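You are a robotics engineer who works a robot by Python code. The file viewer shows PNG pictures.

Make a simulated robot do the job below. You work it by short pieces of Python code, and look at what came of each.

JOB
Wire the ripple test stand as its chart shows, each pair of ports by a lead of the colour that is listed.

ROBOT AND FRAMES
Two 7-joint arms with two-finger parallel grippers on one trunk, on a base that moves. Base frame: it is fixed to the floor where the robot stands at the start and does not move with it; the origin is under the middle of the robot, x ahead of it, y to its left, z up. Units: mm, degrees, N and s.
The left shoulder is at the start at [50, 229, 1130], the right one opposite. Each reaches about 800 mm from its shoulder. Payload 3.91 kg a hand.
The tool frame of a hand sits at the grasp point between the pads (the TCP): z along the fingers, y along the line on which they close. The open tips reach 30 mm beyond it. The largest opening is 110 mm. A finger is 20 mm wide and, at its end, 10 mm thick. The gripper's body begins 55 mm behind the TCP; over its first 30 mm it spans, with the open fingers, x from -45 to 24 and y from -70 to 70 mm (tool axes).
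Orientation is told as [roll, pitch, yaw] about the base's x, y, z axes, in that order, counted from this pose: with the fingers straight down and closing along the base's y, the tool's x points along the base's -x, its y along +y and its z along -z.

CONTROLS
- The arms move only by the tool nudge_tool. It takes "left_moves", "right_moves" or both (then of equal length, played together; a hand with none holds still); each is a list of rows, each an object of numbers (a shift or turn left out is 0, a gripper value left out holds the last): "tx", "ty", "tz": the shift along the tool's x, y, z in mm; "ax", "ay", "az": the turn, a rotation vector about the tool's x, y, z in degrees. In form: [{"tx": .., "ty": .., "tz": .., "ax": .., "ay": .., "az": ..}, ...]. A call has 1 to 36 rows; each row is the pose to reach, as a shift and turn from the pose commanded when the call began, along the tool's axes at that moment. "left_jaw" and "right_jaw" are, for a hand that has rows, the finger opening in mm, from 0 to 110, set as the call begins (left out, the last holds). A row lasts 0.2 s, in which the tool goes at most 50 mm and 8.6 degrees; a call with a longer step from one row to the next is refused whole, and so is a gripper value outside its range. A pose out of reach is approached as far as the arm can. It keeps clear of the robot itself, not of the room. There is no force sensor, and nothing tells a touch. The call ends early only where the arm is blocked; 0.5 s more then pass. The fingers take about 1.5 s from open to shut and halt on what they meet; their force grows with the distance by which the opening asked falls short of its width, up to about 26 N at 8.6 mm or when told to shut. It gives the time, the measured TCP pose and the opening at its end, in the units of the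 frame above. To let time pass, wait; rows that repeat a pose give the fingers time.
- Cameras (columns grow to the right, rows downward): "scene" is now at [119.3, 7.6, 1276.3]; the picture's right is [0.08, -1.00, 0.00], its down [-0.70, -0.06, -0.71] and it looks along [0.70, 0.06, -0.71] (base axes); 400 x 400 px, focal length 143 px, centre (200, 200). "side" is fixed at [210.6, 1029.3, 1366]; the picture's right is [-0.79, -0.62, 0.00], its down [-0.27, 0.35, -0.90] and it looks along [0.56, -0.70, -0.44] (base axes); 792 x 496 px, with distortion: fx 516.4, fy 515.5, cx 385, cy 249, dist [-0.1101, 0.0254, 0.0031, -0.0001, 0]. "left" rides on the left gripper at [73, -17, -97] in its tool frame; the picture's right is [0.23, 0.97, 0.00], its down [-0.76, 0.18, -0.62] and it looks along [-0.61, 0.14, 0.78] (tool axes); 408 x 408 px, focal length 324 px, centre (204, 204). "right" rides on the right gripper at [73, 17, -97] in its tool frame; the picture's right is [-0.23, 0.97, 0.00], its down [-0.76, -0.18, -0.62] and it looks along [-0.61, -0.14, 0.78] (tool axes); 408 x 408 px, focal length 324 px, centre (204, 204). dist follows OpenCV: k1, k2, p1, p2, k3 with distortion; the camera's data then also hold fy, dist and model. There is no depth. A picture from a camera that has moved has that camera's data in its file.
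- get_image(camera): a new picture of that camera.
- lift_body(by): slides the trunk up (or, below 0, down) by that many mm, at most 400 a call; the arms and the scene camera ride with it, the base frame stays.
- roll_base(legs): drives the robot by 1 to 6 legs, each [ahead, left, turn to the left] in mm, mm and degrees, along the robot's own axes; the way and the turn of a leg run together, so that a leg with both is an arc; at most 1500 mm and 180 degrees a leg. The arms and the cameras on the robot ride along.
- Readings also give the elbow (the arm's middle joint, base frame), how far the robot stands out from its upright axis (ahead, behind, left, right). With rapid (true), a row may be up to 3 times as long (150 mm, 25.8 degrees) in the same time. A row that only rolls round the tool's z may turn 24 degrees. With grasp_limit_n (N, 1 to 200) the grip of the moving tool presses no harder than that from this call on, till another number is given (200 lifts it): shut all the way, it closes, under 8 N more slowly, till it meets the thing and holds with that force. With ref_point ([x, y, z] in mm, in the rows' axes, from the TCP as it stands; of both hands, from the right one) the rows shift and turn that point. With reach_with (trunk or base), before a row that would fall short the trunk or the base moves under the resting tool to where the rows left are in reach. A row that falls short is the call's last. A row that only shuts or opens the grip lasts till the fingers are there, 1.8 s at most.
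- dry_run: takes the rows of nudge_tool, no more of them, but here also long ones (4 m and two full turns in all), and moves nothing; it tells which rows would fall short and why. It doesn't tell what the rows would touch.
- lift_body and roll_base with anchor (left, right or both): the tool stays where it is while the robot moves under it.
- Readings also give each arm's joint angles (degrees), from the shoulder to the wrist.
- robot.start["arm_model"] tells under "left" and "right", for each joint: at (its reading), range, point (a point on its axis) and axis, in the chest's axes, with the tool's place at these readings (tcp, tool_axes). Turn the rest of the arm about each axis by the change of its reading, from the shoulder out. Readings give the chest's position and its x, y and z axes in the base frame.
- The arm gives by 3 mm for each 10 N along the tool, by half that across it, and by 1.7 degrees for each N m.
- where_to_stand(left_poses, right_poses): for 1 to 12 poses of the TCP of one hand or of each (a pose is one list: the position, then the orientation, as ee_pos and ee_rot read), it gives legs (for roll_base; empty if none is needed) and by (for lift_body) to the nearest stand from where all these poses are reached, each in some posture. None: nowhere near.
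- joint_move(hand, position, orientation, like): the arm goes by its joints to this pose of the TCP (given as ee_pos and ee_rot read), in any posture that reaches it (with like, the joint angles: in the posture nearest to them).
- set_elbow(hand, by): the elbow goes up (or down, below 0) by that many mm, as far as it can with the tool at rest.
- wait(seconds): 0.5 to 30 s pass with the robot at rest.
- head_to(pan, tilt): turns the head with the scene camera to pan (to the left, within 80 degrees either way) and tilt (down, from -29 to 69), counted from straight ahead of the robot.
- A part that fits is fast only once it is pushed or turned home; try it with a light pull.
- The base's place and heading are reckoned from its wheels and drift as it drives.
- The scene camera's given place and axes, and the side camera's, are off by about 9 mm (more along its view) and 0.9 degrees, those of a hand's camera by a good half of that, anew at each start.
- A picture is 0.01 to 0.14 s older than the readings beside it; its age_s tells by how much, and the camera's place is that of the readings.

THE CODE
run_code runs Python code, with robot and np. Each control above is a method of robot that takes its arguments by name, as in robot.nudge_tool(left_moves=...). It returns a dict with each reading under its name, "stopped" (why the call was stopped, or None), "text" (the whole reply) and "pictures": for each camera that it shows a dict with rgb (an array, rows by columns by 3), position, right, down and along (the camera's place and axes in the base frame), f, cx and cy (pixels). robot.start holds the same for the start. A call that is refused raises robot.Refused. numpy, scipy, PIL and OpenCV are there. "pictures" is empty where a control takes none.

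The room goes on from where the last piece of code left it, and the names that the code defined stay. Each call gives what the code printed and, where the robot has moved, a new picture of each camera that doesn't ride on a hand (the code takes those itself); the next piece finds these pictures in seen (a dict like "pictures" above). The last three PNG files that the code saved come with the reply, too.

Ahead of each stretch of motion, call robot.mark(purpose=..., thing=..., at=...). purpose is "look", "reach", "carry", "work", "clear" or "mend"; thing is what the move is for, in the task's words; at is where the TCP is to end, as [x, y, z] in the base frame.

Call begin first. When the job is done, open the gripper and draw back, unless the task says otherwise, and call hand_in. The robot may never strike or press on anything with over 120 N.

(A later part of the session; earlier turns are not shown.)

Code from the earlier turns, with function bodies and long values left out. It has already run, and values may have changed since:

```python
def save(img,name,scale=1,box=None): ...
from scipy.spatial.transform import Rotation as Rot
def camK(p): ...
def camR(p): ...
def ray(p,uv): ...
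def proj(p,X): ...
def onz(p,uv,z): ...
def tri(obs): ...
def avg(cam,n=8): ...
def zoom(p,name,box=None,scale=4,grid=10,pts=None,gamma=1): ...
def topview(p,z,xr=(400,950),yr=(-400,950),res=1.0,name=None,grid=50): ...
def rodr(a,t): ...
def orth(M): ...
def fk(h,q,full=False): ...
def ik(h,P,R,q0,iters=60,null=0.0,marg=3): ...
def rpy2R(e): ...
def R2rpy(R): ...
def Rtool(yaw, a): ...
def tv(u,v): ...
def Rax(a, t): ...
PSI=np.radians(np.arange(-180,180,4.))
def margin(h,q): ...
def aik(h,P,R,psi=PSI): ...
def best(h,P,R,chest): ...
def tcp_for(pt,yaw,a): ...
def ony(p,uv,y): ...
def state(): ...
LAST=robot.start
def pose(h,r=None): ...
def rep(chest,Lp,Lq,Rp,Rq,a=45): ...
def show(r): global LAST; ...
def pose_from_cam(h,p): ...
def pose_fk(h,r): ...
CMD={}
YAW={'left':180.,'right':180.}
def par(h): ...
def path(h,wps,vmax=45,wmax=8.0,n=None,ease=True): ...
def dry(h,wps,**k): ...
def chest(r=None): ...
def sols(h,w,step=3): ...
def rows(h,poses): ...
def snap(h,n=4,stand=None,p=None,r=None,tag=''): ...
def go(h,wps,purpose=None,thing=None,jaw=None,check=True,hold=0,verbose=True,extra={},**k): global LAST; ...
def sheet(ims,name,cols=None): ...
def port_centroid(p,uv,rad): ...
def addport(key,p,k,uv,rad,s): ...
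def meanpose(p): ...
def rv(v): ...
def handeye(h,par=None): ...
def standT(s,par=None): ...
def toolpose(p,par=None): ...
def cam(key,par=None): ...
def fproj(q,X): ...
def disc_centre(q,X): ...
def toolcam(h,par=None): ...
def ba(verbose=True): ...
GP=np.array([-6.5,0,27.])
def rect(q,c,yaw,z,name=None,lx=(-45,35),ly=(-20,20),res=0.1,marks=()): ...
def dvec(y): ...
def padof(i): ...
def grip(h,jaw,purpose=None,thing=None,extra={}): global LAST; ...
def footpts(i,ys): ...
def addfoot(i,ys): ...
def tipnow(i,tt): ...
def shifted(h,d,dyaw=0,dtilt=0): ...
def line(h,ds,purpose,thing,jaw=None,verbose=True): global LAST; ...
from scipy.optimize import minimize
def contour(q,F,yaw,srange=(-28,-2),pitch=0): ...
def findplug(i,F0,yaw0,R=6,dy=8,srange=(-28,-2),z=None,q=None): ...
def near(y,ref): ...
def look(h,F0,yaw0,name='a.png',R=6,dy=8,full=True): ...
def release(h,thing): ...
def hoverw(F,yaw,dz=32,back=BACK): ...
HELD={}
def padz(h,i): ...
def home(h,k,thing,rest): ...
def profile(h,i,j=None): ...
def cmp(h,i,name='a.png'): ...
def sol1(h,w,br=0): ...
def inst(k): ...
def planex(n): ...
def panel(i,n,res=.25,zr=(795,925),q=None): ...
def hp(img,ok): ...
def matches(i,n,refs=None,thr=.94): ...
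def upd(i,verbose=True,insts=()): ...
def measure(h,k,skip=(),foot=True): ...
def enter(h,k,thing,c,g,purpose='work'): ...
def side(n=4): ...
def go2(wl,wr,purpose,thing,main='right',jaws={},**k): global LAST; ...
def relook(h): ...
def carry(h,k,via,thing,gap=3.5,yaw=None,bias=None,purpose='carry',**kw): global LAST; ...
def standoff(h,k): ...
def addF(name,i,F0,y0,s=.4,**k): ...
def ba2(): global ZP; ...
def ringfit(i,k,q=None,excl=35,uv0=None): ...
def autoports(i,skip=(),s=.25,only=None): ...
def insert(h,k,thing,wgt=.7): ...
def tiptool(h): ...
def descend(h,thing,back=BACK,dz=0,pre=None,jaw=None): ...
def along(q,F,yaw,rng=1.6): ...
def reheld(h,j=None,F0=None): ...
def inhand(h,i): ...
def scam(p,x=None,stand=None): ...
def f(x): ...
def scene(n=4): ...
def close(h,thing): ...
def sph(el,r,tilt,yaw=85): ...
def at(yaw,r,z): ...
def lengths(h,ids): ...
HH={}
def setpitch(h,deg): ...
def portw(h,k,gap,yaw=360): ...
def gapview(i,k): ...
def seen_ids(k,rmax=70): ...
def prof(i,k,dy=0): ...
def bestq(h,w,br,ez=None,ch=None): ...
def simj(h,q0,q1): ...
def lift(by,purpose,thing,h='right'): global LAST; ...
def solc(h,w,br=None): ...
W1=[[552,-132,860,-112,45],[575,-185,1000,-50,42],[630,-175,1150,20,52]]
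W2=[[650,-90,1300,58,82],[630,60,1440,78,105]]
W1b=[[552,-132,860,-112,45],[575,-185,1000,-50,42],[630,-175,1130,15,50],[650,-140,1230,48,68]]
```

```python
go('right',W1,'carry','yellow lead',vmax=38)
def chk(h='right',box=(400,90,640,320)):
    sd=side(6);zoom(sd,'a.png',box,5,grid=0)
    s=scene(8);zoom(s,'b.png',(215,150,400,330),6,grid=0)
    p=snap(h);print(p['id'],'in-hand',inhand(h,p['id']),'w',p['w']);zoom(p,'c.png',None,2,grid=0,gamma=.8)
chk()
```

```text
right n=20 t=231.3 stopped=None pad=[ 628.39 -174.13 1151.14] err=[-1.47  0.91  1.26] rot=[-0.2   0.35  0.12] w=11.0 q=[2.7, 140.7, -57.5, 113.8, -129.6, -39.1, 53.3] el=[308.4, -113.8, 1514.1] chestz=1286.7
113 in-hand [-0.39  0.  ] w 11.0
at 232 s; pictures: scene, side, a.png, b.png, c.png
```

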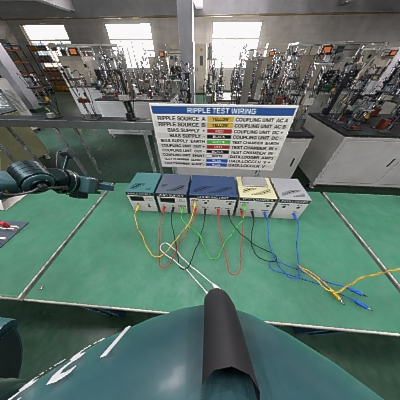

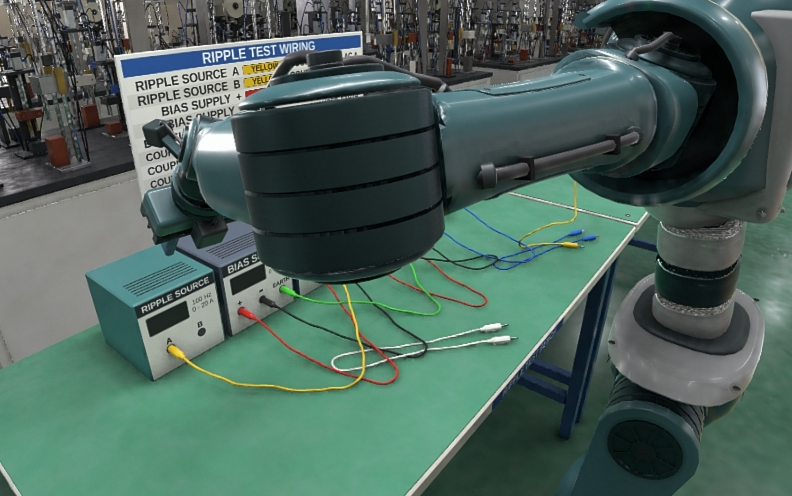

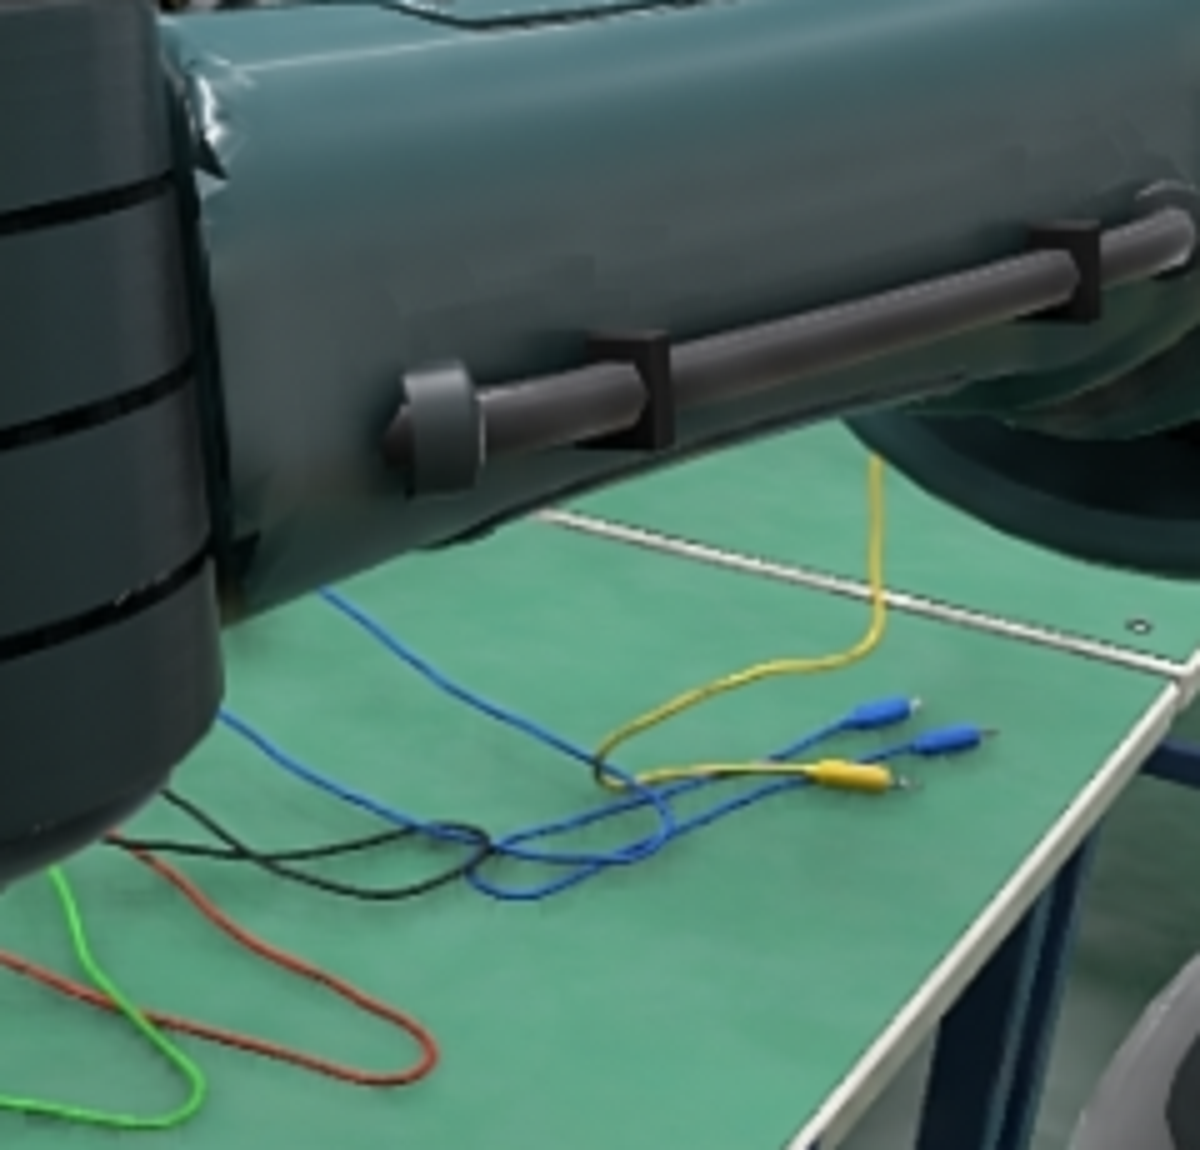

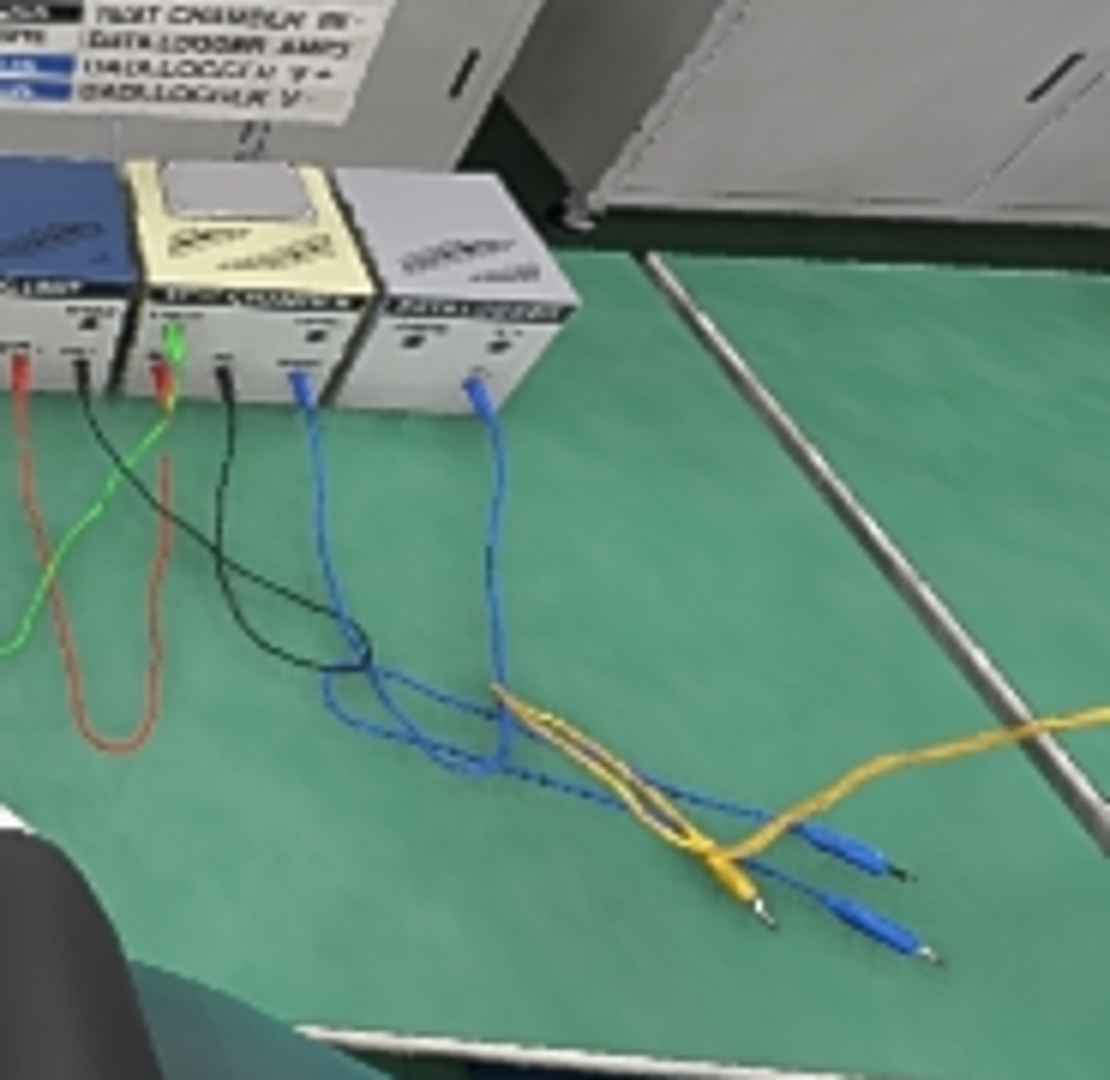

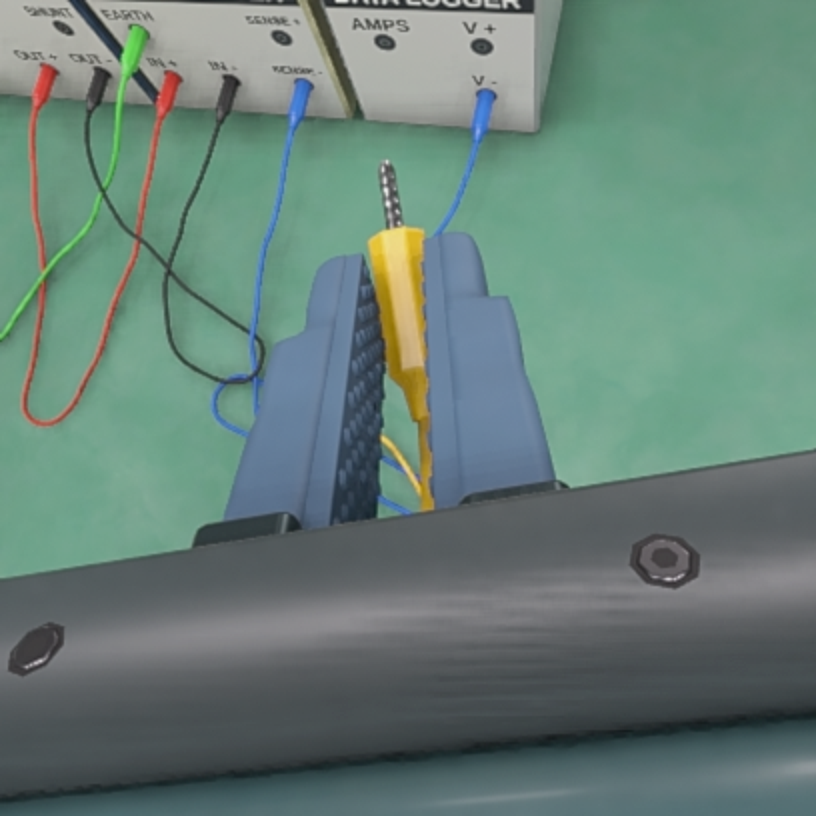

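```python
A1=[[650,-90,1300,58,82],[630,60,1440,78,105]]
A2=[[553,106,1400,85,100],[595,300,1352,85,95],[650,490,1285,82,85]]
A3=[[730,535,1110,58,62],[805,450,950,18,46],[860,345,894,0,45]]
dry('right',A1);dry('right',A1+A2);dry('right',A1+A2+A3,vmax=60,wmax=10)
# self-motion at the present pose
c,C=chest();P,R=CMD['right'];q,E=aik('right',C.T@(P-c),C.T@R);print(q.shape)
qc=np.array(LAST['right_joint angles'])
for b in range(4):
    d=np.abs((q[b]-qc+180)%360-180).sum(1);print(b,d.min(),d.argmin())
b=int(np.argmin([np.abs((q[b]-qc+180)%360-180).sum(1).min() for b in range(4)]))
for k in range(0,q.shape[1],max(1,q.shape[1]//40)): print(k,q[b,k].round(0),(E[b,k]@C.T+c).round(0),round(margin('right',q[b,k])))
```

```text
13 rows: every row is in reach
24 rows: right hand would fall short: row 22, 23, 24 (row 22: joint 1, 2 at its end (1 is at the shoulder); short by 3.0 mm and 0.0 degrees; another posture of the arm reaches the last pose; with reach_with the robot looks for a place from which the rows are in reach)
29 rows: right hand would fall short: row 17, 18, 19, 20, 21, 22, 23, 24, 25, 26, 27, 28, 29 (row 17: joint 1, 2 at its end (1 is at the shoulder); short by 6.0 mm and 0.0 degrees; another posture of the arm reaches the last pose; with reach_with the robot looks for a place from which the rows are in reach)
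(4, 90, 7)
0 461.67579903773196 6
1 470.10487546075944 40
2 5.587815372182973 6
3 363.94358282146493 17
0 [ -17.  150.  -59.  114. -108.  -56.   40.] [ 395.  -73. 1532.] -3
2 [ -10.  146.  -58.  114. -114.  -49.   43.] [ 365.  -88. 1529.] 1
4 [  -3.  143.  -57.  114. -122.  -43.   48.] [ 335. -103. 1522.] 4
6 [   4.  139.  -57.  114. -131.  -38.   54.] [ 306. -117. 1511.] 8
8 [  11.  136.  -58.  114. -142.  -33.   62.] [ 279. -130. 1495.] 11
10 [  19.  132.  -59.  114. -155.  -30.   73.] [ 255. -142. 1475.] 9
12 [  28.  129.  -61.  114. -172.  -28.   87.] [ 233. -153. 1451.] -8
14 [ 38. 126. -65. 114. 171. -28. 102.] [ 214. -162. 1424.] -7
16 [ 49. 123. -69. 114. 155. -30. 115.] [ 199. -170. 1395.] 9
18 [ 60. 121. -74. 114. 141. -33. 126.] [ 187. -176. 1363.] 23
20 [ 73. 120. -80. 114. 130. -38. 135.] [ 180. -180. 1330.] 27
22 [ 86. 119. -88. 114. 121. -44. 141.] [ 177. -181. 1296.] 28
24 [100. 119. -95. 114. 114. -50. 145.] [ 178. -181. 1262.] 27
26 [ 113.  120. -102.  114.  108.  -56.  148.] [ 183. -179. 1229.] 24
28 [ 125.  122. -108.  114.  103.  -62.  150.] [ 193. -174. 1196.] 22
30 [ 137.  124. -113.  114.   98.  -69.  151.] [ 206. -168. 1166.] 21
32 [ 147.  127. -117.  114.   93.  -76.  152.] [ 224. -160. 1138.] 20
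34 [ 156.  130. -119.  114.   89.  -83.  152.] [ 244. -150. 1112.] 14
36 [ 165.  133. -121.  114.   85.  -89.  152.] [ 268. -138. 1090.] 5
38 [ 173.  137. -122.  114.   81.  -96.  151.] [ 294. -126. 1072.] -3
40 [-180.  140. -123.  114.   76. -103.  150.] [ 322. -112. 1058.] -114
42 [-173.  144. -122.  114.   71. -109.  148.] [ 351.  -98. 1049.] -107
44 [-166.  147. -122.  114.   66. -116.  145.] [ 381.  -83. 1044.] -100
46 [-160.  151. -121.  114.   60. -122.  142.] [ 412.  -68. 1044.] -94
48 [-153.  154. -119.  114.   54. -127.  137.] [ 442.  -53. 1049.] -87
50 [-147.  157. -117.  114.   46. -133.  131.] [ 472.  -39. 1058.] -81
52 [-140.  160. -115.  114.   36. -137.  124.] [ 499.  -25. 1072.] -74
54 [-134.  163. -112.  114.   25. -141.  115.] [ 525.  -12. 1090.] -68
56 [-128.  165. -110.  114.   13. -143.  105.] [ 549.   -1. 1112.] -62
58 [-121.  167. -107.  114.   -0. -144.   94.] [ 569.    9. 1137.] -55
60 [-115.  169. -103.  114.  -14. -143.   82.] [ 586.   18. 1166.] -49
62 [-108.  170. -100.  114.  -26. -140.   72.] [ 600.   24. 1196.] -42
64 [-101.  171.  -97.  114.  -37. -137.   63.] [ 609.   29. 1229.] -35
66 [ -95.  172.  -93.  114.  -46. -132.   56.] [ 614.   32. 1262.] -29
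68 [ -88.  172.  -89.  114.  -54. -127.   51.] [ 615.   33. 1296.] -25
70 [ -81.  172.  -86.  114.  -61. -121.   46.] [ 612.   31. 1330.] -25
72 [ -75.  171.  -82.  114.  -66. -115.   43.] [ 604.   28. 1363.] -24
74 [ -68.  170.  -79.  114.  -72. -109.   40.] [ 593.   22. 1395.] -23
76 [ -62.  168.  -76.  114.  -76. -103.   38.] [ 578.   15. 1424.] -21
78 [-55. 167. -72. 114. -81. -96.  37.] [ 559.    6. 1451.] -20
80 [-49. 164. -70. 114. -85. -89.  36.] [ 537.   -5. 1475.] -17
82 [-42. 162. -67. 114. -89. -82.  36.] [ 512.  -17. 1495.] -15
84 [-36. 159. -64. 114. -94. -76.  36.] [ 485.  -30. 1511.] -12
86 [-30. 156. -62. 114. -98. -69.  37.] [ 456.  -44. 1522.] -9
88 [ -23.  153.  -60.  114. -103.  -62.   38.] [ 426.  -58. 1529.] -6
at 232 s; pictures: scene, side
```

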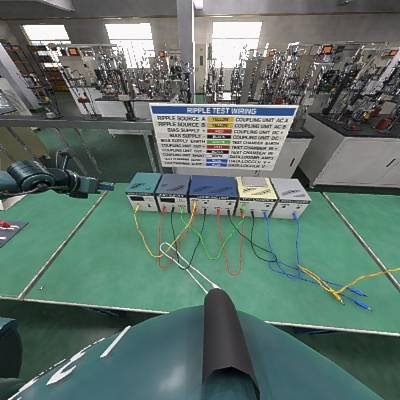

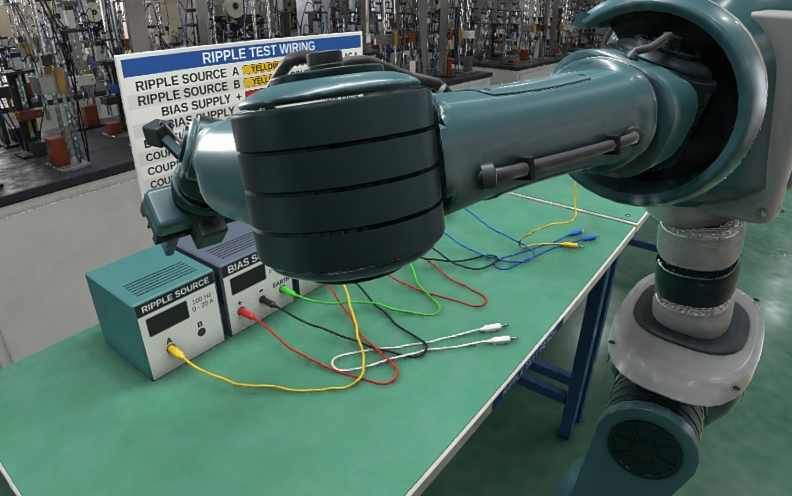

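```python
qc=np.array(LAST['right_joint angles'])
def sols(h,w,ch=None):
    c,C=ch or chest();R=Rtool(w[3],w[4]);P=np.array(w[:3])-R@GP
    q,E=aik(h,C.T@(P-c),C.T@R);q=(q.reshape(-1,7)+180)%360-180;E=E.reshape(-1,3)@C.T+c;m=margin(h,q);k=(m>10)&(E[:,2]>980)
    return q[k],E[k],m[k]
def dev(h,q0,q1):
    c,C=chest();Ps=np.array([c+C@fk(h,q0+(q1-q0)*t)[0] for t in np.linspace(0,1,13)]);d=Ps[-1]-Ps[0];d/=np.linalg.norm(d)
    r=Ps-Ps[0];return np.linalg.norm(r-np.outer(r@d,d),axis=1).max(),Ps[:,2].min()
for w in([640,-20,1400,60,100],[640,-40,1350,40,90],[660,-60,1330,20,80],[680,-20,1400,20,95]):
    q,E,m=sols('right',w);k=np.where((q[:,0]>30)&(q[:,2]<10))[0]
    o=sorted([(round(dev('right',qc,q[i])[0]),round(m[i]),q[i].round().astype(int).tolist(),E[i].round().astype(int).tolist()) for i in k])
    print(w);[print('  ',x) for x in o[:5]]
```

```text
[640, -20, 1400, 60, 100]
   (32, 12, [50, 114, -48, 109, -152, -60, 83], [232, -190, 1370])
   (34, 16, [44, 116, -46, 109, -148, -62, 79], [233, -185, 1386])
   (35, 20, [39, 119, -44, 109, -144, -64, 76], [235, -180, 1401])
   (36, 23, [35, 121, -42, 109, -141, -66, 73], [237, -174, 1416])
   (36, 24, [31, 123, -41, 109, -138, -68, 71], [241, -167, 1431])
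[640, -40, 1350, 40, 90]
   (16, 15, [53, 127, -57, 122, -149, -42, 75], [177, -157, 1401])
   (17, 18, [48, 129, -55, 122, -144, -44, 71], [181, -151, 1418])
   (18, 12, [36, 135, -52, 122, -131, -51, 60], [198, -130, 1464])
   (18, 14, [40, 133, -53, 122, -135, -48, 63], [191, -137, 1449])
   (18, 16, [44, 131, -54, 122, -140, -46, 67], [185, -144, 1434])
[660, -60, 1330, 20, 80]
   (14, 13, [49, 134, -51, 131, -148, -16, 80], [165, -135, 1430])
   (15, 11, [45, 136, -50, 131, -137, -18, 70], [168, -126, 1446])
   (70, 13, [85, 120, -67, 131, -57, 23, -19], [171, -178, 1307])
   (71, 13, [79, 122, -64, 131, -50, 20, -25], [167, -174, 1325])
   (71, 13, [92, 119, -71, 131, -63, 26, -14], [176, -181, 1289])
[680, -20, 1400, 20, 95]
at 232 s; pictures: none, as the robot has not moved
```

```python
res=[]
for w in([640,-20,1400,60,100],[640,0,1420,45,95],[650,-20,1400,35,90],[660,20,1420,35,90],[640,40,1430,50,100],[660,-20,1380,25,85]):
    q,E,m=sols('right',w);k=np.where((q[:,0]>30)&(q[:,2]<10)&(q[:,5]>10)&(E[:,2]<1330))[0]
    o=sorted([(round(dev('right',qc,q[i])[0]),round(m[i]),q[i].round().astype(int).tolist(),E[i].round().astype(int).tolist()) for i in k])
    print(w);[print('  ',x) for x in o[::3][:6]]
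```

```text
[640, -20, 1400, 60, 100]
   (103, 35, [72, 108, -61, 109, 16, 56, -86], [236, -201, 1321])
   (114, 35, [104, 106, -85, 109, 2, 55, -75], [247, -205, 1273])
   (129, 32, [138, 107, -111, 109, -12, 56, -62], [267, -203, 1228])
[640, 0, 1420, 45, 95]
   (99, 22, [76, 115, -56, 122, 4, 35, -71], [200, -189, 1326])
   (101, 22, [100, 110, -72, 122, -16, 36, -53], [220, -198, 1277])
   (106, 22, [131, 109, -95, 122, -34, 41, -37], [248, -201, 1231])
   (116, 10, [160, 112, -116, 122, -48, 48, -26], [283, -196, 1190])
[650, -20, 1400, 35, 90]
   (94, 18, [78, 118, -57, 126, -12, 28, -57], [185, -183, 1325])
   (94, 18, [100, 113, -71, 126, -35, 32, -37], [206, -194, 1275])
   (98, 18, [127, 111, -91, 126, -51, 39, -23], [235, -197, 1229])
   (108, 15, [155, 113, -110, 126, -62, 48, -15], [271, -194, 1188])
[660, 20, 1420, 35, 90]
   (83, 15, [120, 105, -82, 129, -59, 33, -10], [255, -206, 1258])
   (84, 15, [147, 106, -105, 129, -67, 40, -5], [279, -205, 1230])
   (86, 15, [86, 109, -55, 129, -42, 25, -25], [224, -199, 1304])
[640, 40, 1430, 50, 100]
   (90, 18, [76, 111, -56, 126, 13, 31, -79], [221, -197, 1321])
   (92, 18, [107, 107, -79, 126, -10, 31, -59], [242, -204, 1271])
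   (96, 18, [143, 107, -108, 126, -31, 35, -40], [270, -203, 1224])
[660, -20, 1380, 25, 85]
   (72, 12, [92, 114, -64, 132, -61, 27, -9], [198, -191, 1291])
   (73, 12, [110, 112, -76, 132, -70, 33, -3], [216, -196, 1258])
   (77, 12, [129, 111, -91, 132, -76, 40, 1], [238, -198, 1228])
   (88, 12, [157, 113, -112, 132, -82, 51, 4], [276, -193, 1186])
at 232 s; pictures: none, as the robot has not moved
```

```python
def jmove(h,w,like,purpose,thing):
    global LAST
    R=Rtool(w[3],w[4]);P=np.array(w[:3],float)-R@GP;rot=[0,w[4],(w[3]+180+180)%360-180]
    assert np.abs(rpy2R(rot)-R).max()<1e-6
    robot.mark(purpose=purpose,thing=thing,at=[round(float(x),1) for x in P])
    r=robot.joint_move(hand=h,position=[float(x) for x in P],orientation=[float(x) for x in rot],like=[float(x) for x in like]);LAST=r
    CMD[h]=(P,R);YAW[h]=w[3];P2,R2=pose(h)
    print(r['t'],r['stopped'],'err',P2-P,np.degrees(Rot.from_matrix(R2@R.T).as_rotvec()),r[h+'_joint angles'],r[h+'_elbow'],r['chest position'])
w=[665,10,1405,35,86]
q,E,m=sols('right',w);k=np.where((q[:,0]>30)&(q[:,2]<10)&(q[:,5]>10))[0];i=k[np.argmin(abs(q[k,0]-92))];print(q[i],m[i],dev('right',qc,q[i]));simj('right',qc,q[i])
assert dev('right',qc,q[i])[0]<100
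jmove('right',w,q[i],'carry','yellow lead')
chk()
```

```text
[ 95.55 106.89 -63.36 126.71 -49.04  32.13 -19.58] 17.29388896051495 (np.float64(86.11493365438854), np.float64(1175.1535103408282))
0.0 [ 612. -180. 1175.] z axis [ 0.74  0.27 -0.62] cam [ 589. -206. 1293.] [   3.  141.  -58.  114. -130.  -39.   53.]
0.1 [ 632. -192. 1201.] z axis [ 0.85  0.18 -0.5 ] cam [ 587. -214. 1313.] [  12.  137.  -58.  115. -122.  -32.   46.]
0.2 [ 646. -201. 1224.] z axis [ 0.92  0.09 -0.39] cam [ 586. -218. 1330.] [  21.  134.  -59.  116. -113.  -25.   39.]
0.3 [ 656. -205. 1245.] z axis [ 0.95  0.03 -0.31] cam [ 587. -219. 1345.] [  31.  131.  -59.  118. -105.  -18.   31.]
0.4 [ 665. -200. 1263.] z axis [ 0.97  0.   -0.25] cam [ 589. -216. 1358.] [ 40. 127. -60. 119. -97. -11.  24.]
0.5 [ 673. -187. 1281.] z axis [ 0.98  0.01 -0.21] cam [ 594. -207. 1373.] [ 49. 124. -60. 120. -89.  -3.  17.]
0.6 [ 679. -165. 1301.] z axis [ 0.98  0.06 -0.19] cam [ 599. -192. 1390.] [ 58. 120. -61. 122. -81.   4.  10.]
0.7 [ 682. -133. 1325.] z axis [ 0.98  0.15 -0.16] cam [ 603. -171. 1410.] [ 68. 117. -62. 123. -73.  11.   2.]
0.8 [ 679.  -95. 1352.] z axis [ 0.95  0.27 -0.13] cam [ 603. -143. 1435.] [ 77. 114. -62. 124. -65.  18.  -5.]
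0.9 [ 667.  -51. 1383.] z axis [ 0.9   0.42 -0.1 ] cam [ 595. -109. 1463.] [ 86. 110. -63. 125. -57.  25. -12.]
1.0 [ 643.   -5. 1413.] z axis [ 0.82  0.57 -0.07] cam [ 578.  -72. 1493.] [ 96. 107. -63. 127. -49.  32. -20.]
Traceback (most recent call last):
  File "code127", line 12, in <module>
    jmove('right',w,q[i],'carry','yellow lead')
    ~~~~~^^^^^^^^^^^^^^^^^^^^^^^^^^^^^^^^^^^^^^
  File "code127", line 6, in jmove
    r=robot.joint_move(hand=h,position=[float(x) for x in P],orientation=[float(x) for x in rot],like=[float(x) for x in like]);LAST=r
Refused: it found no way there; nothing moved
at 232 s; pictures: scene, side
```

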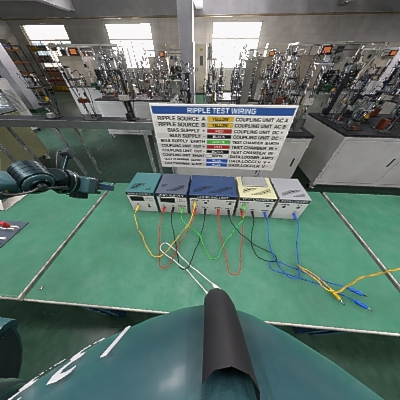

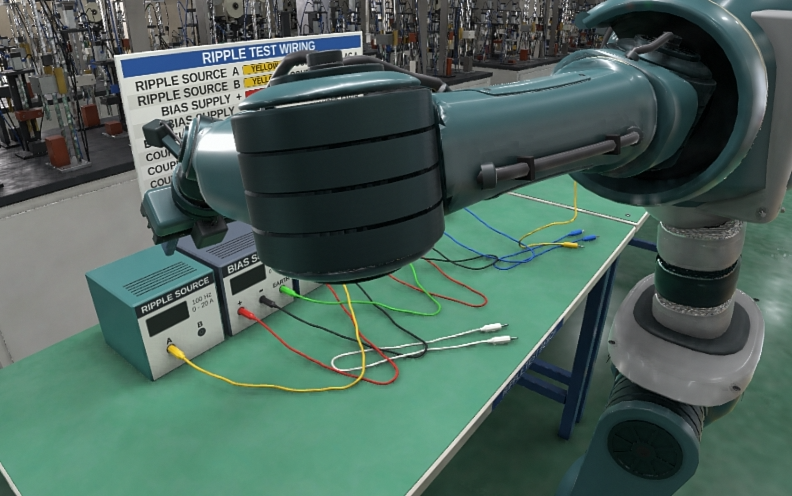

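```python
done=False
for w,q1 in(([700,20,1400,42,86],85),([690,0,1400,55,86],70),([710,-40,1380,40,82],80),([700,-60,1340,45,78],70)):
    q,E,m=sols('right',w);k=np.where((q[:,0]>30)&(q[:,2]<10)&(q[:,5]>10))[0];i=k[np.argmin(abs(q[k,0]-q1))];dv=dev('right',qc,q[i]);print(w,q[i].round(),round(m[i]),dv,E[i].round())
    if dv[0]>125: continue
    try: jmove('right',w,q[i],'carry','yellow lead');done=True;break
    except robot.Refused as e: print('refused',e)
if done: chk()
```

```text
[700, 20, 1400, 42, 86] [ 83.  99. -57. 119. -37.  33. -35.] 25 (np.float64(93.18842256082706), np.float64(1175.1535103408282)) [ 277. -210. 1302.]
refused it found no way there; nothing moved
[690, 0, 1400, 55, 86] [ 76.  97. -52. 106. -17.  50. -56.] 38 (np.float64(111.32779995517058), np.float64(1175.1535103408282)) [ 292. -211. 1304.]
233.5 None err [-0.11  0.99  0.13] [ 0.23 -0.2   0.  ] [12.5, 136.2, -27.0, 106.2, -132.3, -62.8, 71.9] [282.0, -125.2, 1498.2] [263.3, 326.2, 1282.7]
114 in-hand [-0.05  0.  ] w 11.0
at 234 s; pictures: scene, side, a.png, b.png, c.png
```

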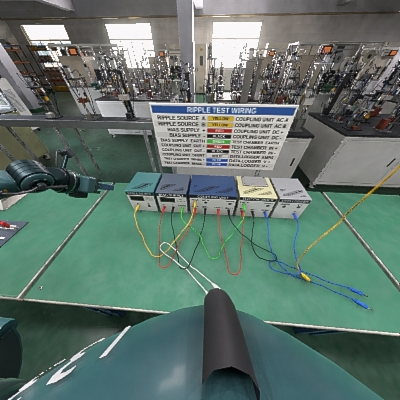

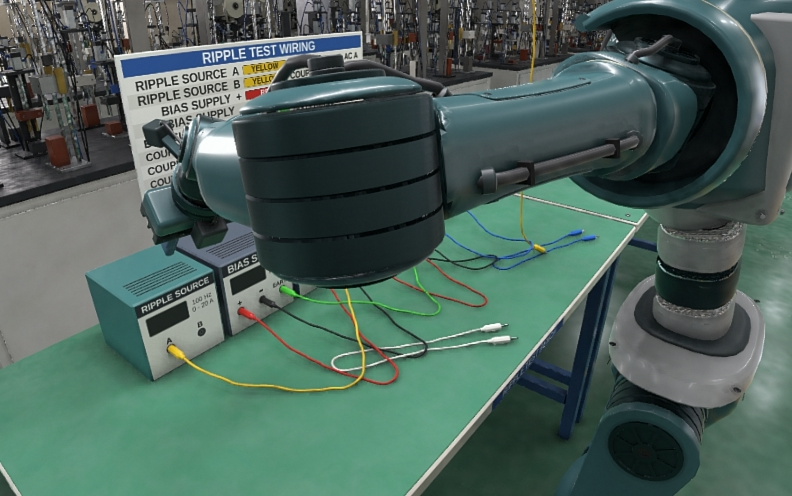

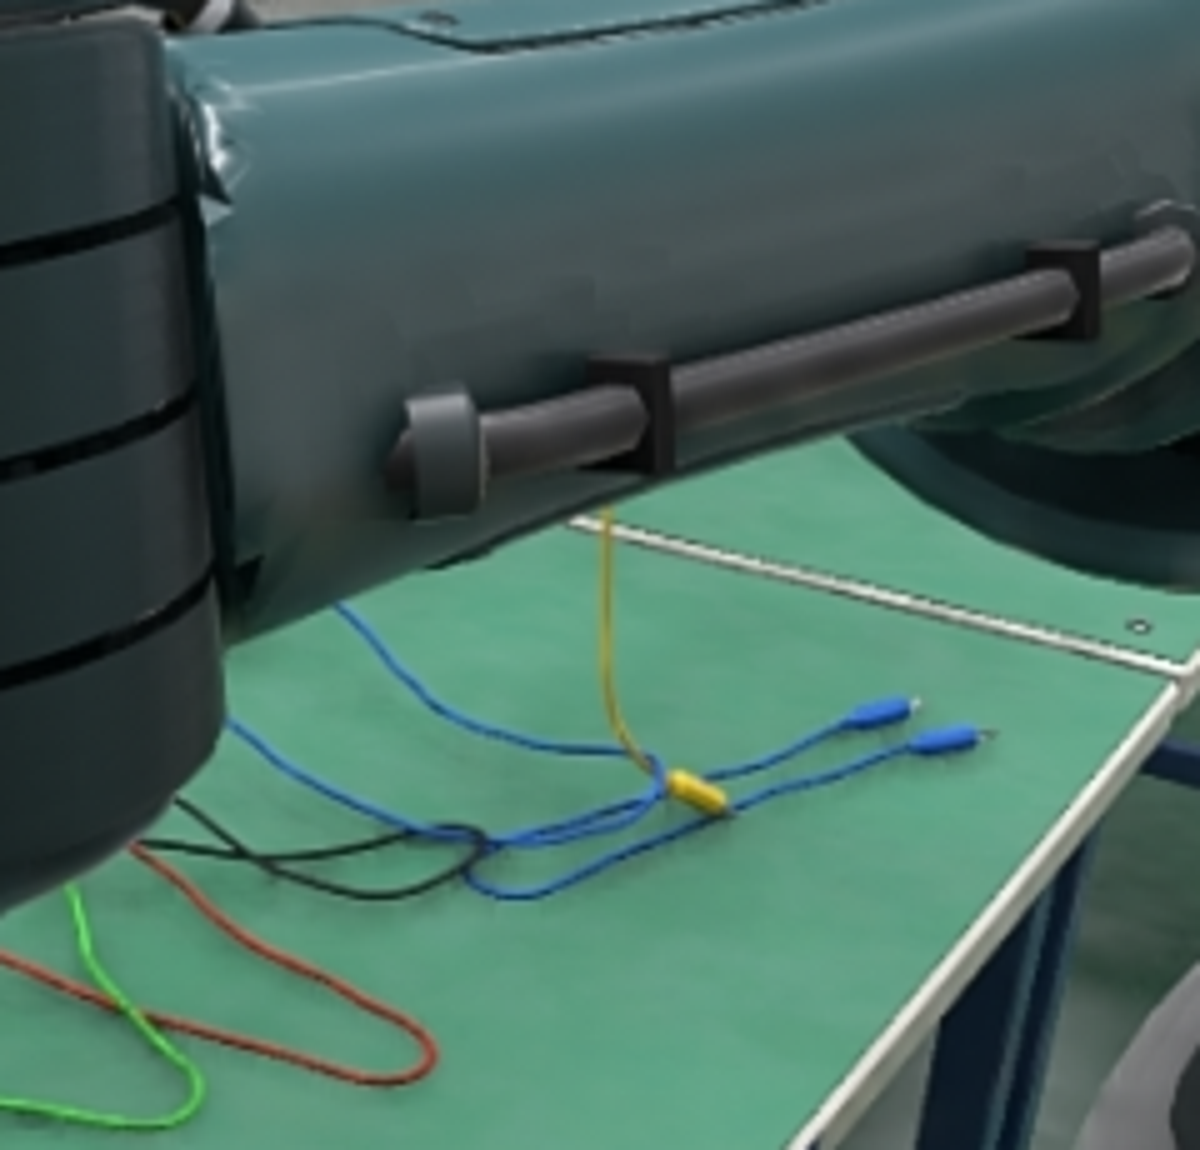

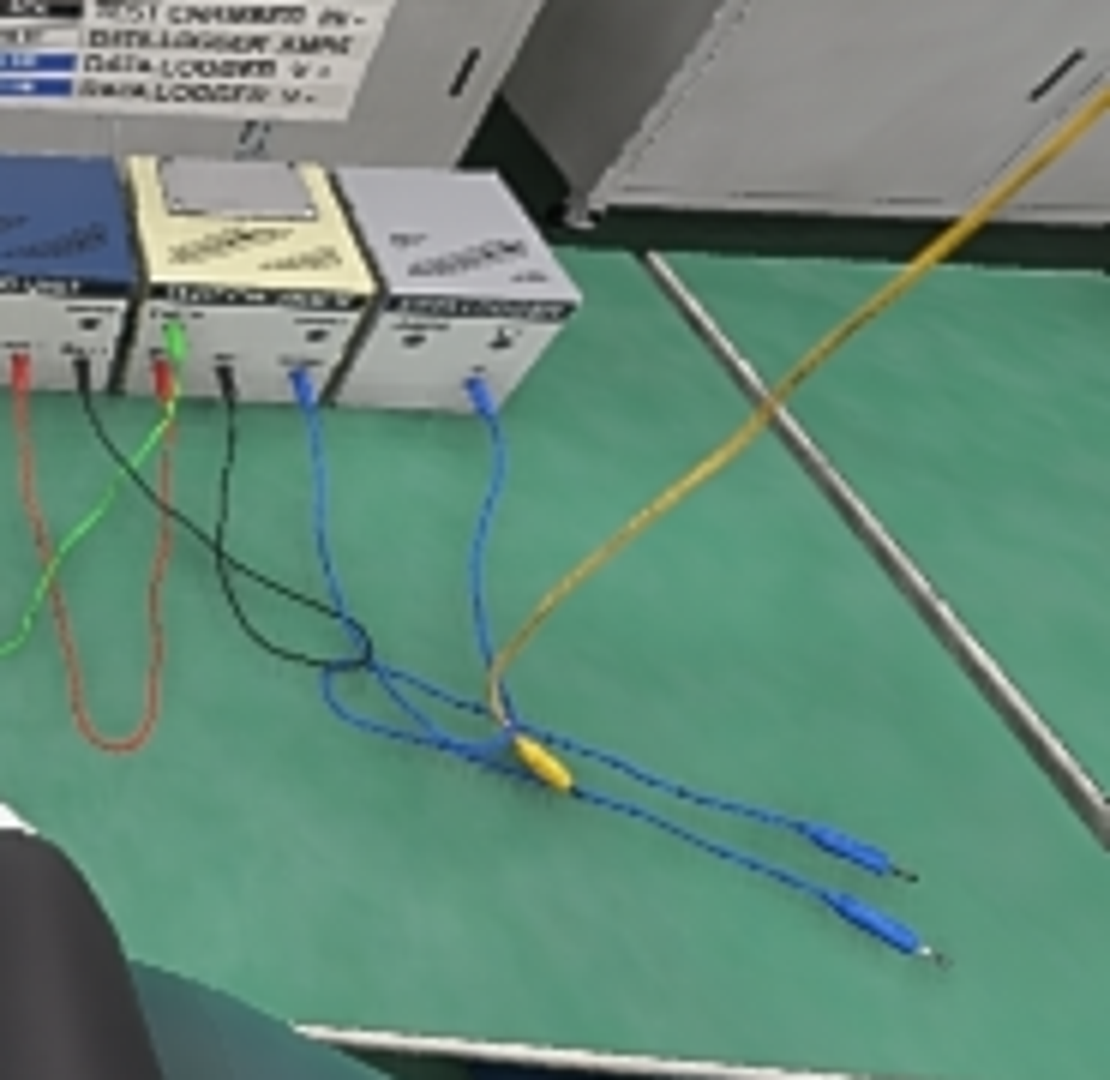

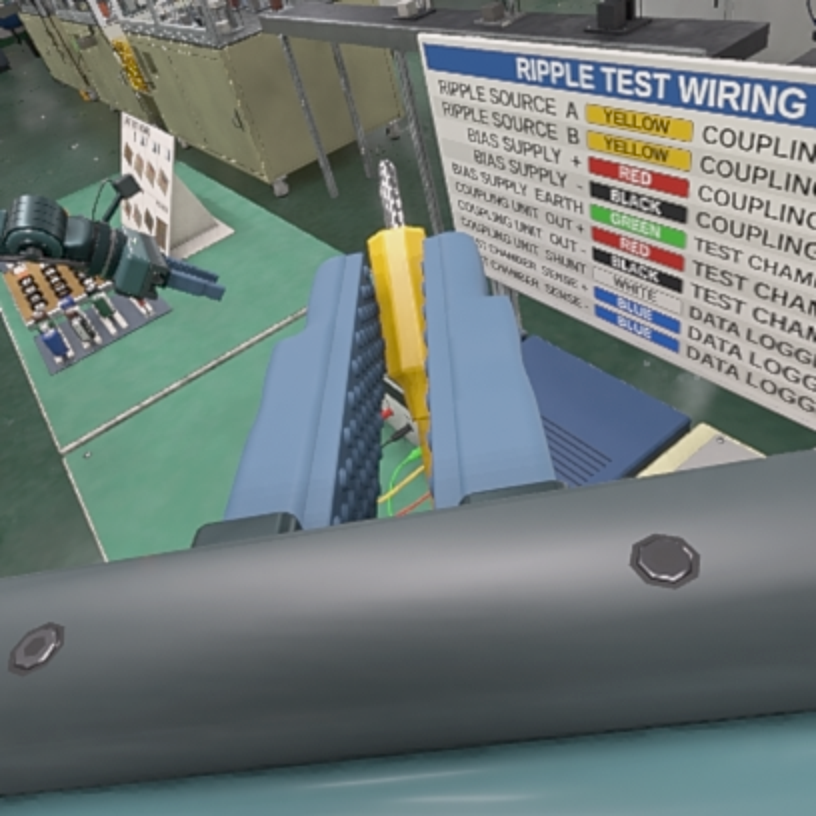

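```python
import itertools,time
def ok(h,wps,vmax=45,wmax=8):
    ps,_=path(h,wps,vmax=vmax,wmax=wmax)
    if len(ps)>36: ps,_=path(h,wps,n=36)
    try: t=robot.dry_run(**{h+'_moves':rows(h,ps)})['text']
    except robot.Refused as e: return False,'refused '+str(e)[:60]
    return 'every row is in reach' in t,t
t0=time.time()
TAIL=[[740,250,1330,30,70],[805,345,1000,0,45],[860,345,894,0,45]]
for x,a,t in itertools.product((700,760),(20,0,-20),(70,80,90,100)):
    g,tx=ok('right',[[x,20,1520,a,t]]+TAIL);j=tx.find('(');print(x,a,t,g,tx[j:j+50] if not g else '')
    if time.time()-t0>100: break
print(time.time()-t0)
```

```text
700 20 70 False (row 5: joint 2, 5 at its end (1 is at the shoulde
700 20 80 False (row 6: joint 2, 5 at its end (1 is at the shoulde
700 20 90 False (row 16: joint 1, 2 at its end (1 is at the should
700 20 100 False (row 16: joint 1, 2 at its end (1 is at the should
700 0 70 False (row 5: joint 2, 5 at its end (1 is at the shoulde
700 0 80 False (row 6: joint 2, 5 at its end (1 is at the shoulde
700 0 90 False (row 18: joint 1, 2 at its end (1 is at the should
700 0 100 False (row 18: joint 1, 2 at its end (1 is at the should
700 -20 70 False (row 6: joint 2, 5 at its end (1 is at the shoulde
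700 -20 80 False (row 6: joint 2 at its end (1 is at the shoulder);
700 -20 90 False (row 21: joint 1, 2 at its end (1 is at the should
700 -20 100 False (row 22: joint 1, 2 at its end (1 is at the should
760 20 70 False (row 5: joint 2, 5 at its end (1 is at the shoulde
760 20 80 False (row 6: joint 2, 5 at its end (1 is at the shoulde
760 20 90 False (row 16: joint 1, 2 at its end (1 is at the should
760 20 100 False (row 16: joint 1, 2 at its end (1 is at the should
760 0 70 False (row 6: joint 2, 5 at its end (1 is at the shoulde
760 0 80 False (row 6: joint 2 at its end (1 is at the shoulder);
760 0 90 False (row 18: joint 1, 2 at its end (1 is at the should
760 0 100 False (row 18: joint 1, 2 at its end (1 is at the should
760 -20 70 False (row 6: joint 2, 5 at its end (1 is at the shoulde
760 -20 80 False (row 21: joint 1, 2 at its end (1 is at the should
760 -20 90 False (row 21: joint 1, 2 at its end (1 is at the should
760 -20 100 False (row 22: joint 1, 2 at its end (1 is at the should
6.06823468208313
at 235 s; pictures: scene, side
```

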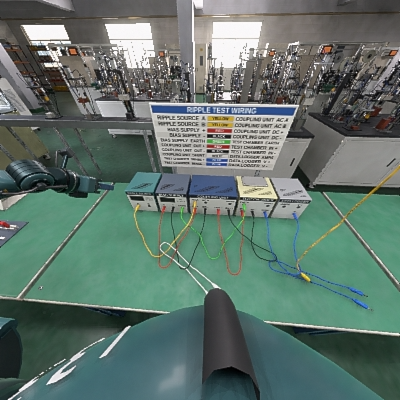

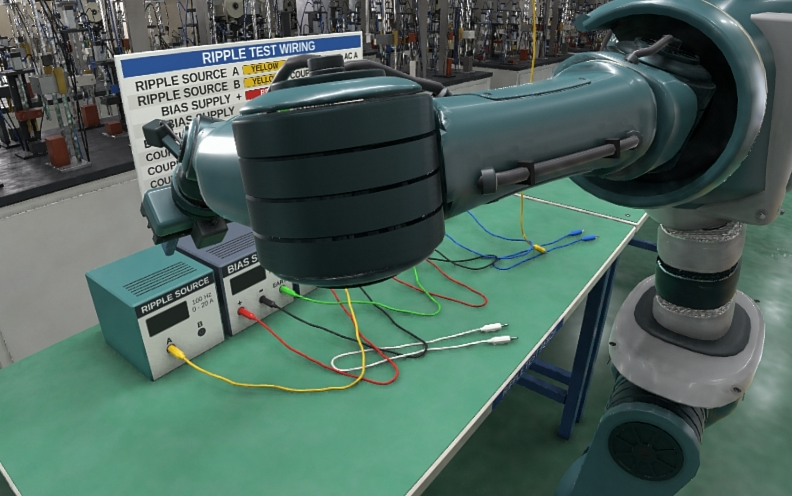

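```python
def manifold(h,w,b=2,psi=np.radians(np.arange(-180,180,1.))):
    c,C=chest();R=Rtool(w[3],w[4]);P=np.array(w[:3],float)-R@GP
    q,E=aik(h,C.T@(P-c),C.T@R,psi)
    return (q[b]+180)%360-180,E[b]@C.T+c
print(np.degrees(PSI[[0,6,20,-1]]))
for pos in([700,10,1515],[730,-10,1515],[700,-40,1515]):
    for q1t in(40,60,80):
        def f(x):
            q,E=manifold('right',[*pos,*x]);k=np.where((q[:,0]>-20)&(q[:,0]<150))[0];i=k[np.argmin(abs(q[k,0]-q1t))];return abs(q[i,5])
        r=minimize(f,[20,95],method='Nelder-Mead',options=dict(xatol=.05,fatol=.05,initial_simplex=[[20,95],[30,95],[20,105]]))
        q,E=manifold('right',[*pos,*r.x]);print(pos,q1t,r.x.round(1),round(r.fun,1))
        k=np.where((q[:,0]>-20)&(q[:,0]<150))[0]
        for a in(10,25,q1t-8,q1t+8,100,120):
            i=k[np.argmin(abs(q[k,0]-a))];print('    ',q[i].round(),E[i].round())
```

```text
[-180. -156. -100.  176.]
[700, 10, 1515] 40 [ 22.9 100.8] 0.0
     [  10. -179.  -37.  124.  -71.  -67.   56.] [ 274.   88. 1591.]
     [ 25. 155. -23. 124. -80. -37.  47.] [ 210.  -40. 1542.]
     [ 32. 140. -18. 124. -85. -21.  42.] [ 204. -108. 1490.]
     [  48.  105.  -11.  124.   86.  -16. -147.] [ 266. -203. 1348.]
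     [ 103.   92.  -57.  124.   82.  -30. -151.] [ 313. -214. 1294.]
     [ 126.   92.  -80.  124.   82.  -31. -151.] [ 316. -214. 1291.]
[700, 10, 1515] 60 [ 29.2 111.6] 0.0
     [ 10. 167. -33. 124. -69. -72.  44.] [ 277.   15. 1580.]
     [ 25. 140. -23. 124. -79. -43.  34.] [ 228. -106. 1503.]
     [ 52. 106. -25. 124. -89.  -4.  24.] [ 262. -204. 1343.]
     [  69.  100.  -37.  124.   90.   -3. -158.] [ 279. -211. 1312.]
     [  99.   96.  -63.  124.   88.   -8. -159.] [ 294. -213. 1289.]
     [ 124.   95.  -87.  124.   87.  -11. -160.] [ 302. -214. 1278.]
[700, 10, 1515] 80 [ 30.4 114.3] 0.0
     [ 10. 163. -32. 124. -68. -73.  42.] [ 278.   -3. 1575.]
     [ 25. 137. -22. 124. -79. -44.  31.] [ 234. -121. 1490.]
     [ 70.  99. -40. 124. -90.  -2.  21.] [ 280. -211. 1310.]
     [  89.   97.  -57.  124.   90.   -2. -161.] [ 289. -213. 1294.]
     [ 102.   96.  -69.  124.   90.   -4. -161.] [ 294. -213. 1287.]
     [ 118.   96.  -84.  124.   89.   -5. -162.] [ 299. -213. 1279.]
[730, -10, 1515] 40 [ 25.6 108.6] 0.0
     [ 10. 160. -28. 118. -71. -60.  43.] [ 278.  -19. 1569.]
     [ 25. 130. -16. 118. -82. -28.  32.] [ 246. -144. 1468.]
     [ 32. 115. -13. 118. -87. -12.  27.] [ 259. -185. 1402.]
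     [  47.   98.  -16.  118.   88.   -6. -158.] [ 295. -211. 1322.]
     [  97.   92.  -61.  118.   86.  -13. -160.] [ 314. -214. 1293.]
     [ 119.   92.  -83.  118.   86.  -14. -160.] [ 317. -214. 1289.]
[730, -10, 1515] 60 [16.9 92.6] 13.2
     [ 10. 178. -33. 117. -78. -52.  63.] [ 274.   77. 1590.]
     [ 25. 145. -14. 117. -98. -15.  61.] [ 222.  -83. 1520.]
     [  30.  120.   -0.  117.  100.  -13. -152.] [ 252. -172. 1426.]
     [  30.  120.   -0.  117.  100.  -13. -152.] [ 252. -172. 1426.]
     [  30.  120.   -0.  117.  100.  -13. -152.] [ 252. -172. 1426.]
     [  30.  120.   -0.  117.  100.  -13. -152.] [ 252. -172. 1426.]
[730, -10, 1515] 80 [16.9 92.6] 13.2
     [ 10. 178. -33. 117. -78. -52.  63.] [ 274.   77. 1590.]
     [ 25. 145. -14. 117. -98. -15.  61.] [ 222.  -83. 1520.]
     [  30.  120.   -0.  117.  100.  -13. -152.] [ 252. -172. 1426.]
     [  30.  120.   -0.  117.  100.  -13. -152.] [ 252. -172. 1426.]
     [  30.  120.   -0.  117.  100.  -13. -152.] [ 252. -172. 1426.]
     [  30.  120.   -0.  117.  100.  -13. -152.] [ 252. -172. 1426.]
[700, -40, 1515] 40 [13.1 96.9] 0.0
     [  10. -177.  -42.  121.  -72.  -60.   59.] [ 274.   98. 1591.]
     [ 25. 161. -28. 121. -81. -33.  51.] [ 204.  -13. 1552.]
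     [ 32. 148. -23. 121. -85. -19.  46.] [ 189.  -75. 1511.]
     [  48.  116.  -14.  121.   86.  -16. -143.] [ 227. -184. 1384.]
     [ 104.   93.  -55.  121.   79.  -40. -150.] [ 305. -214. 1293.]
     [ 117.   93.  -68.  121.   79.  -41. -150.] [ 308. -214. 1290.]
[700, -40, 1515] 60 [ 21.1 109.1] 0.0
     [ 10. 168. -39. 122. -69. -69.  46.] [ 273.   22. 1582.]
     [ 25. 148. -30. 122. -78. -44.  37.] [ 217.  -77. 1522.]
     [ 52. 115. -28. 122. -88.  -6.  26.] [ 226. -188. 1371.]
     [  68.  106.  -37.  122.   89.   -4. -156.] [ 248. -204. 1325.]
     [ 102.  100.  -64.  122.   86.  -14. -159.] [ 275. -212. 1284.]
     [ 123.   99.  -83.  122.   85.  -18. -160.] [ 286. -212. 1270.]
[700, -40, 1515] 80 [ 23.2 113.9] 0.3
     [ 10. 163. -37. 122. -68. -71.  41.] [ 275.   -5. 1574.]
     [ 25. 143. -29. 122. -77. -48.  33.] [ 225.  -97. 1509.]
     [ 71. 105. -43. 122. -91.  -3.  21.] [ 251. -206. 1318.]
     [  88.  102.  -57.  122.   91.   -2. -163.] [ 264. -210. 1295.]
     [ 100.  100.  -67.  122.   90.   -5. -163.] [ 271. -211. 1284.]
     [ 119.  100.  -84.  122.   88.   -9. -164.] [ 281. -212. 1269.]
at 235 s; pictures: none, as the robot has not moved
```

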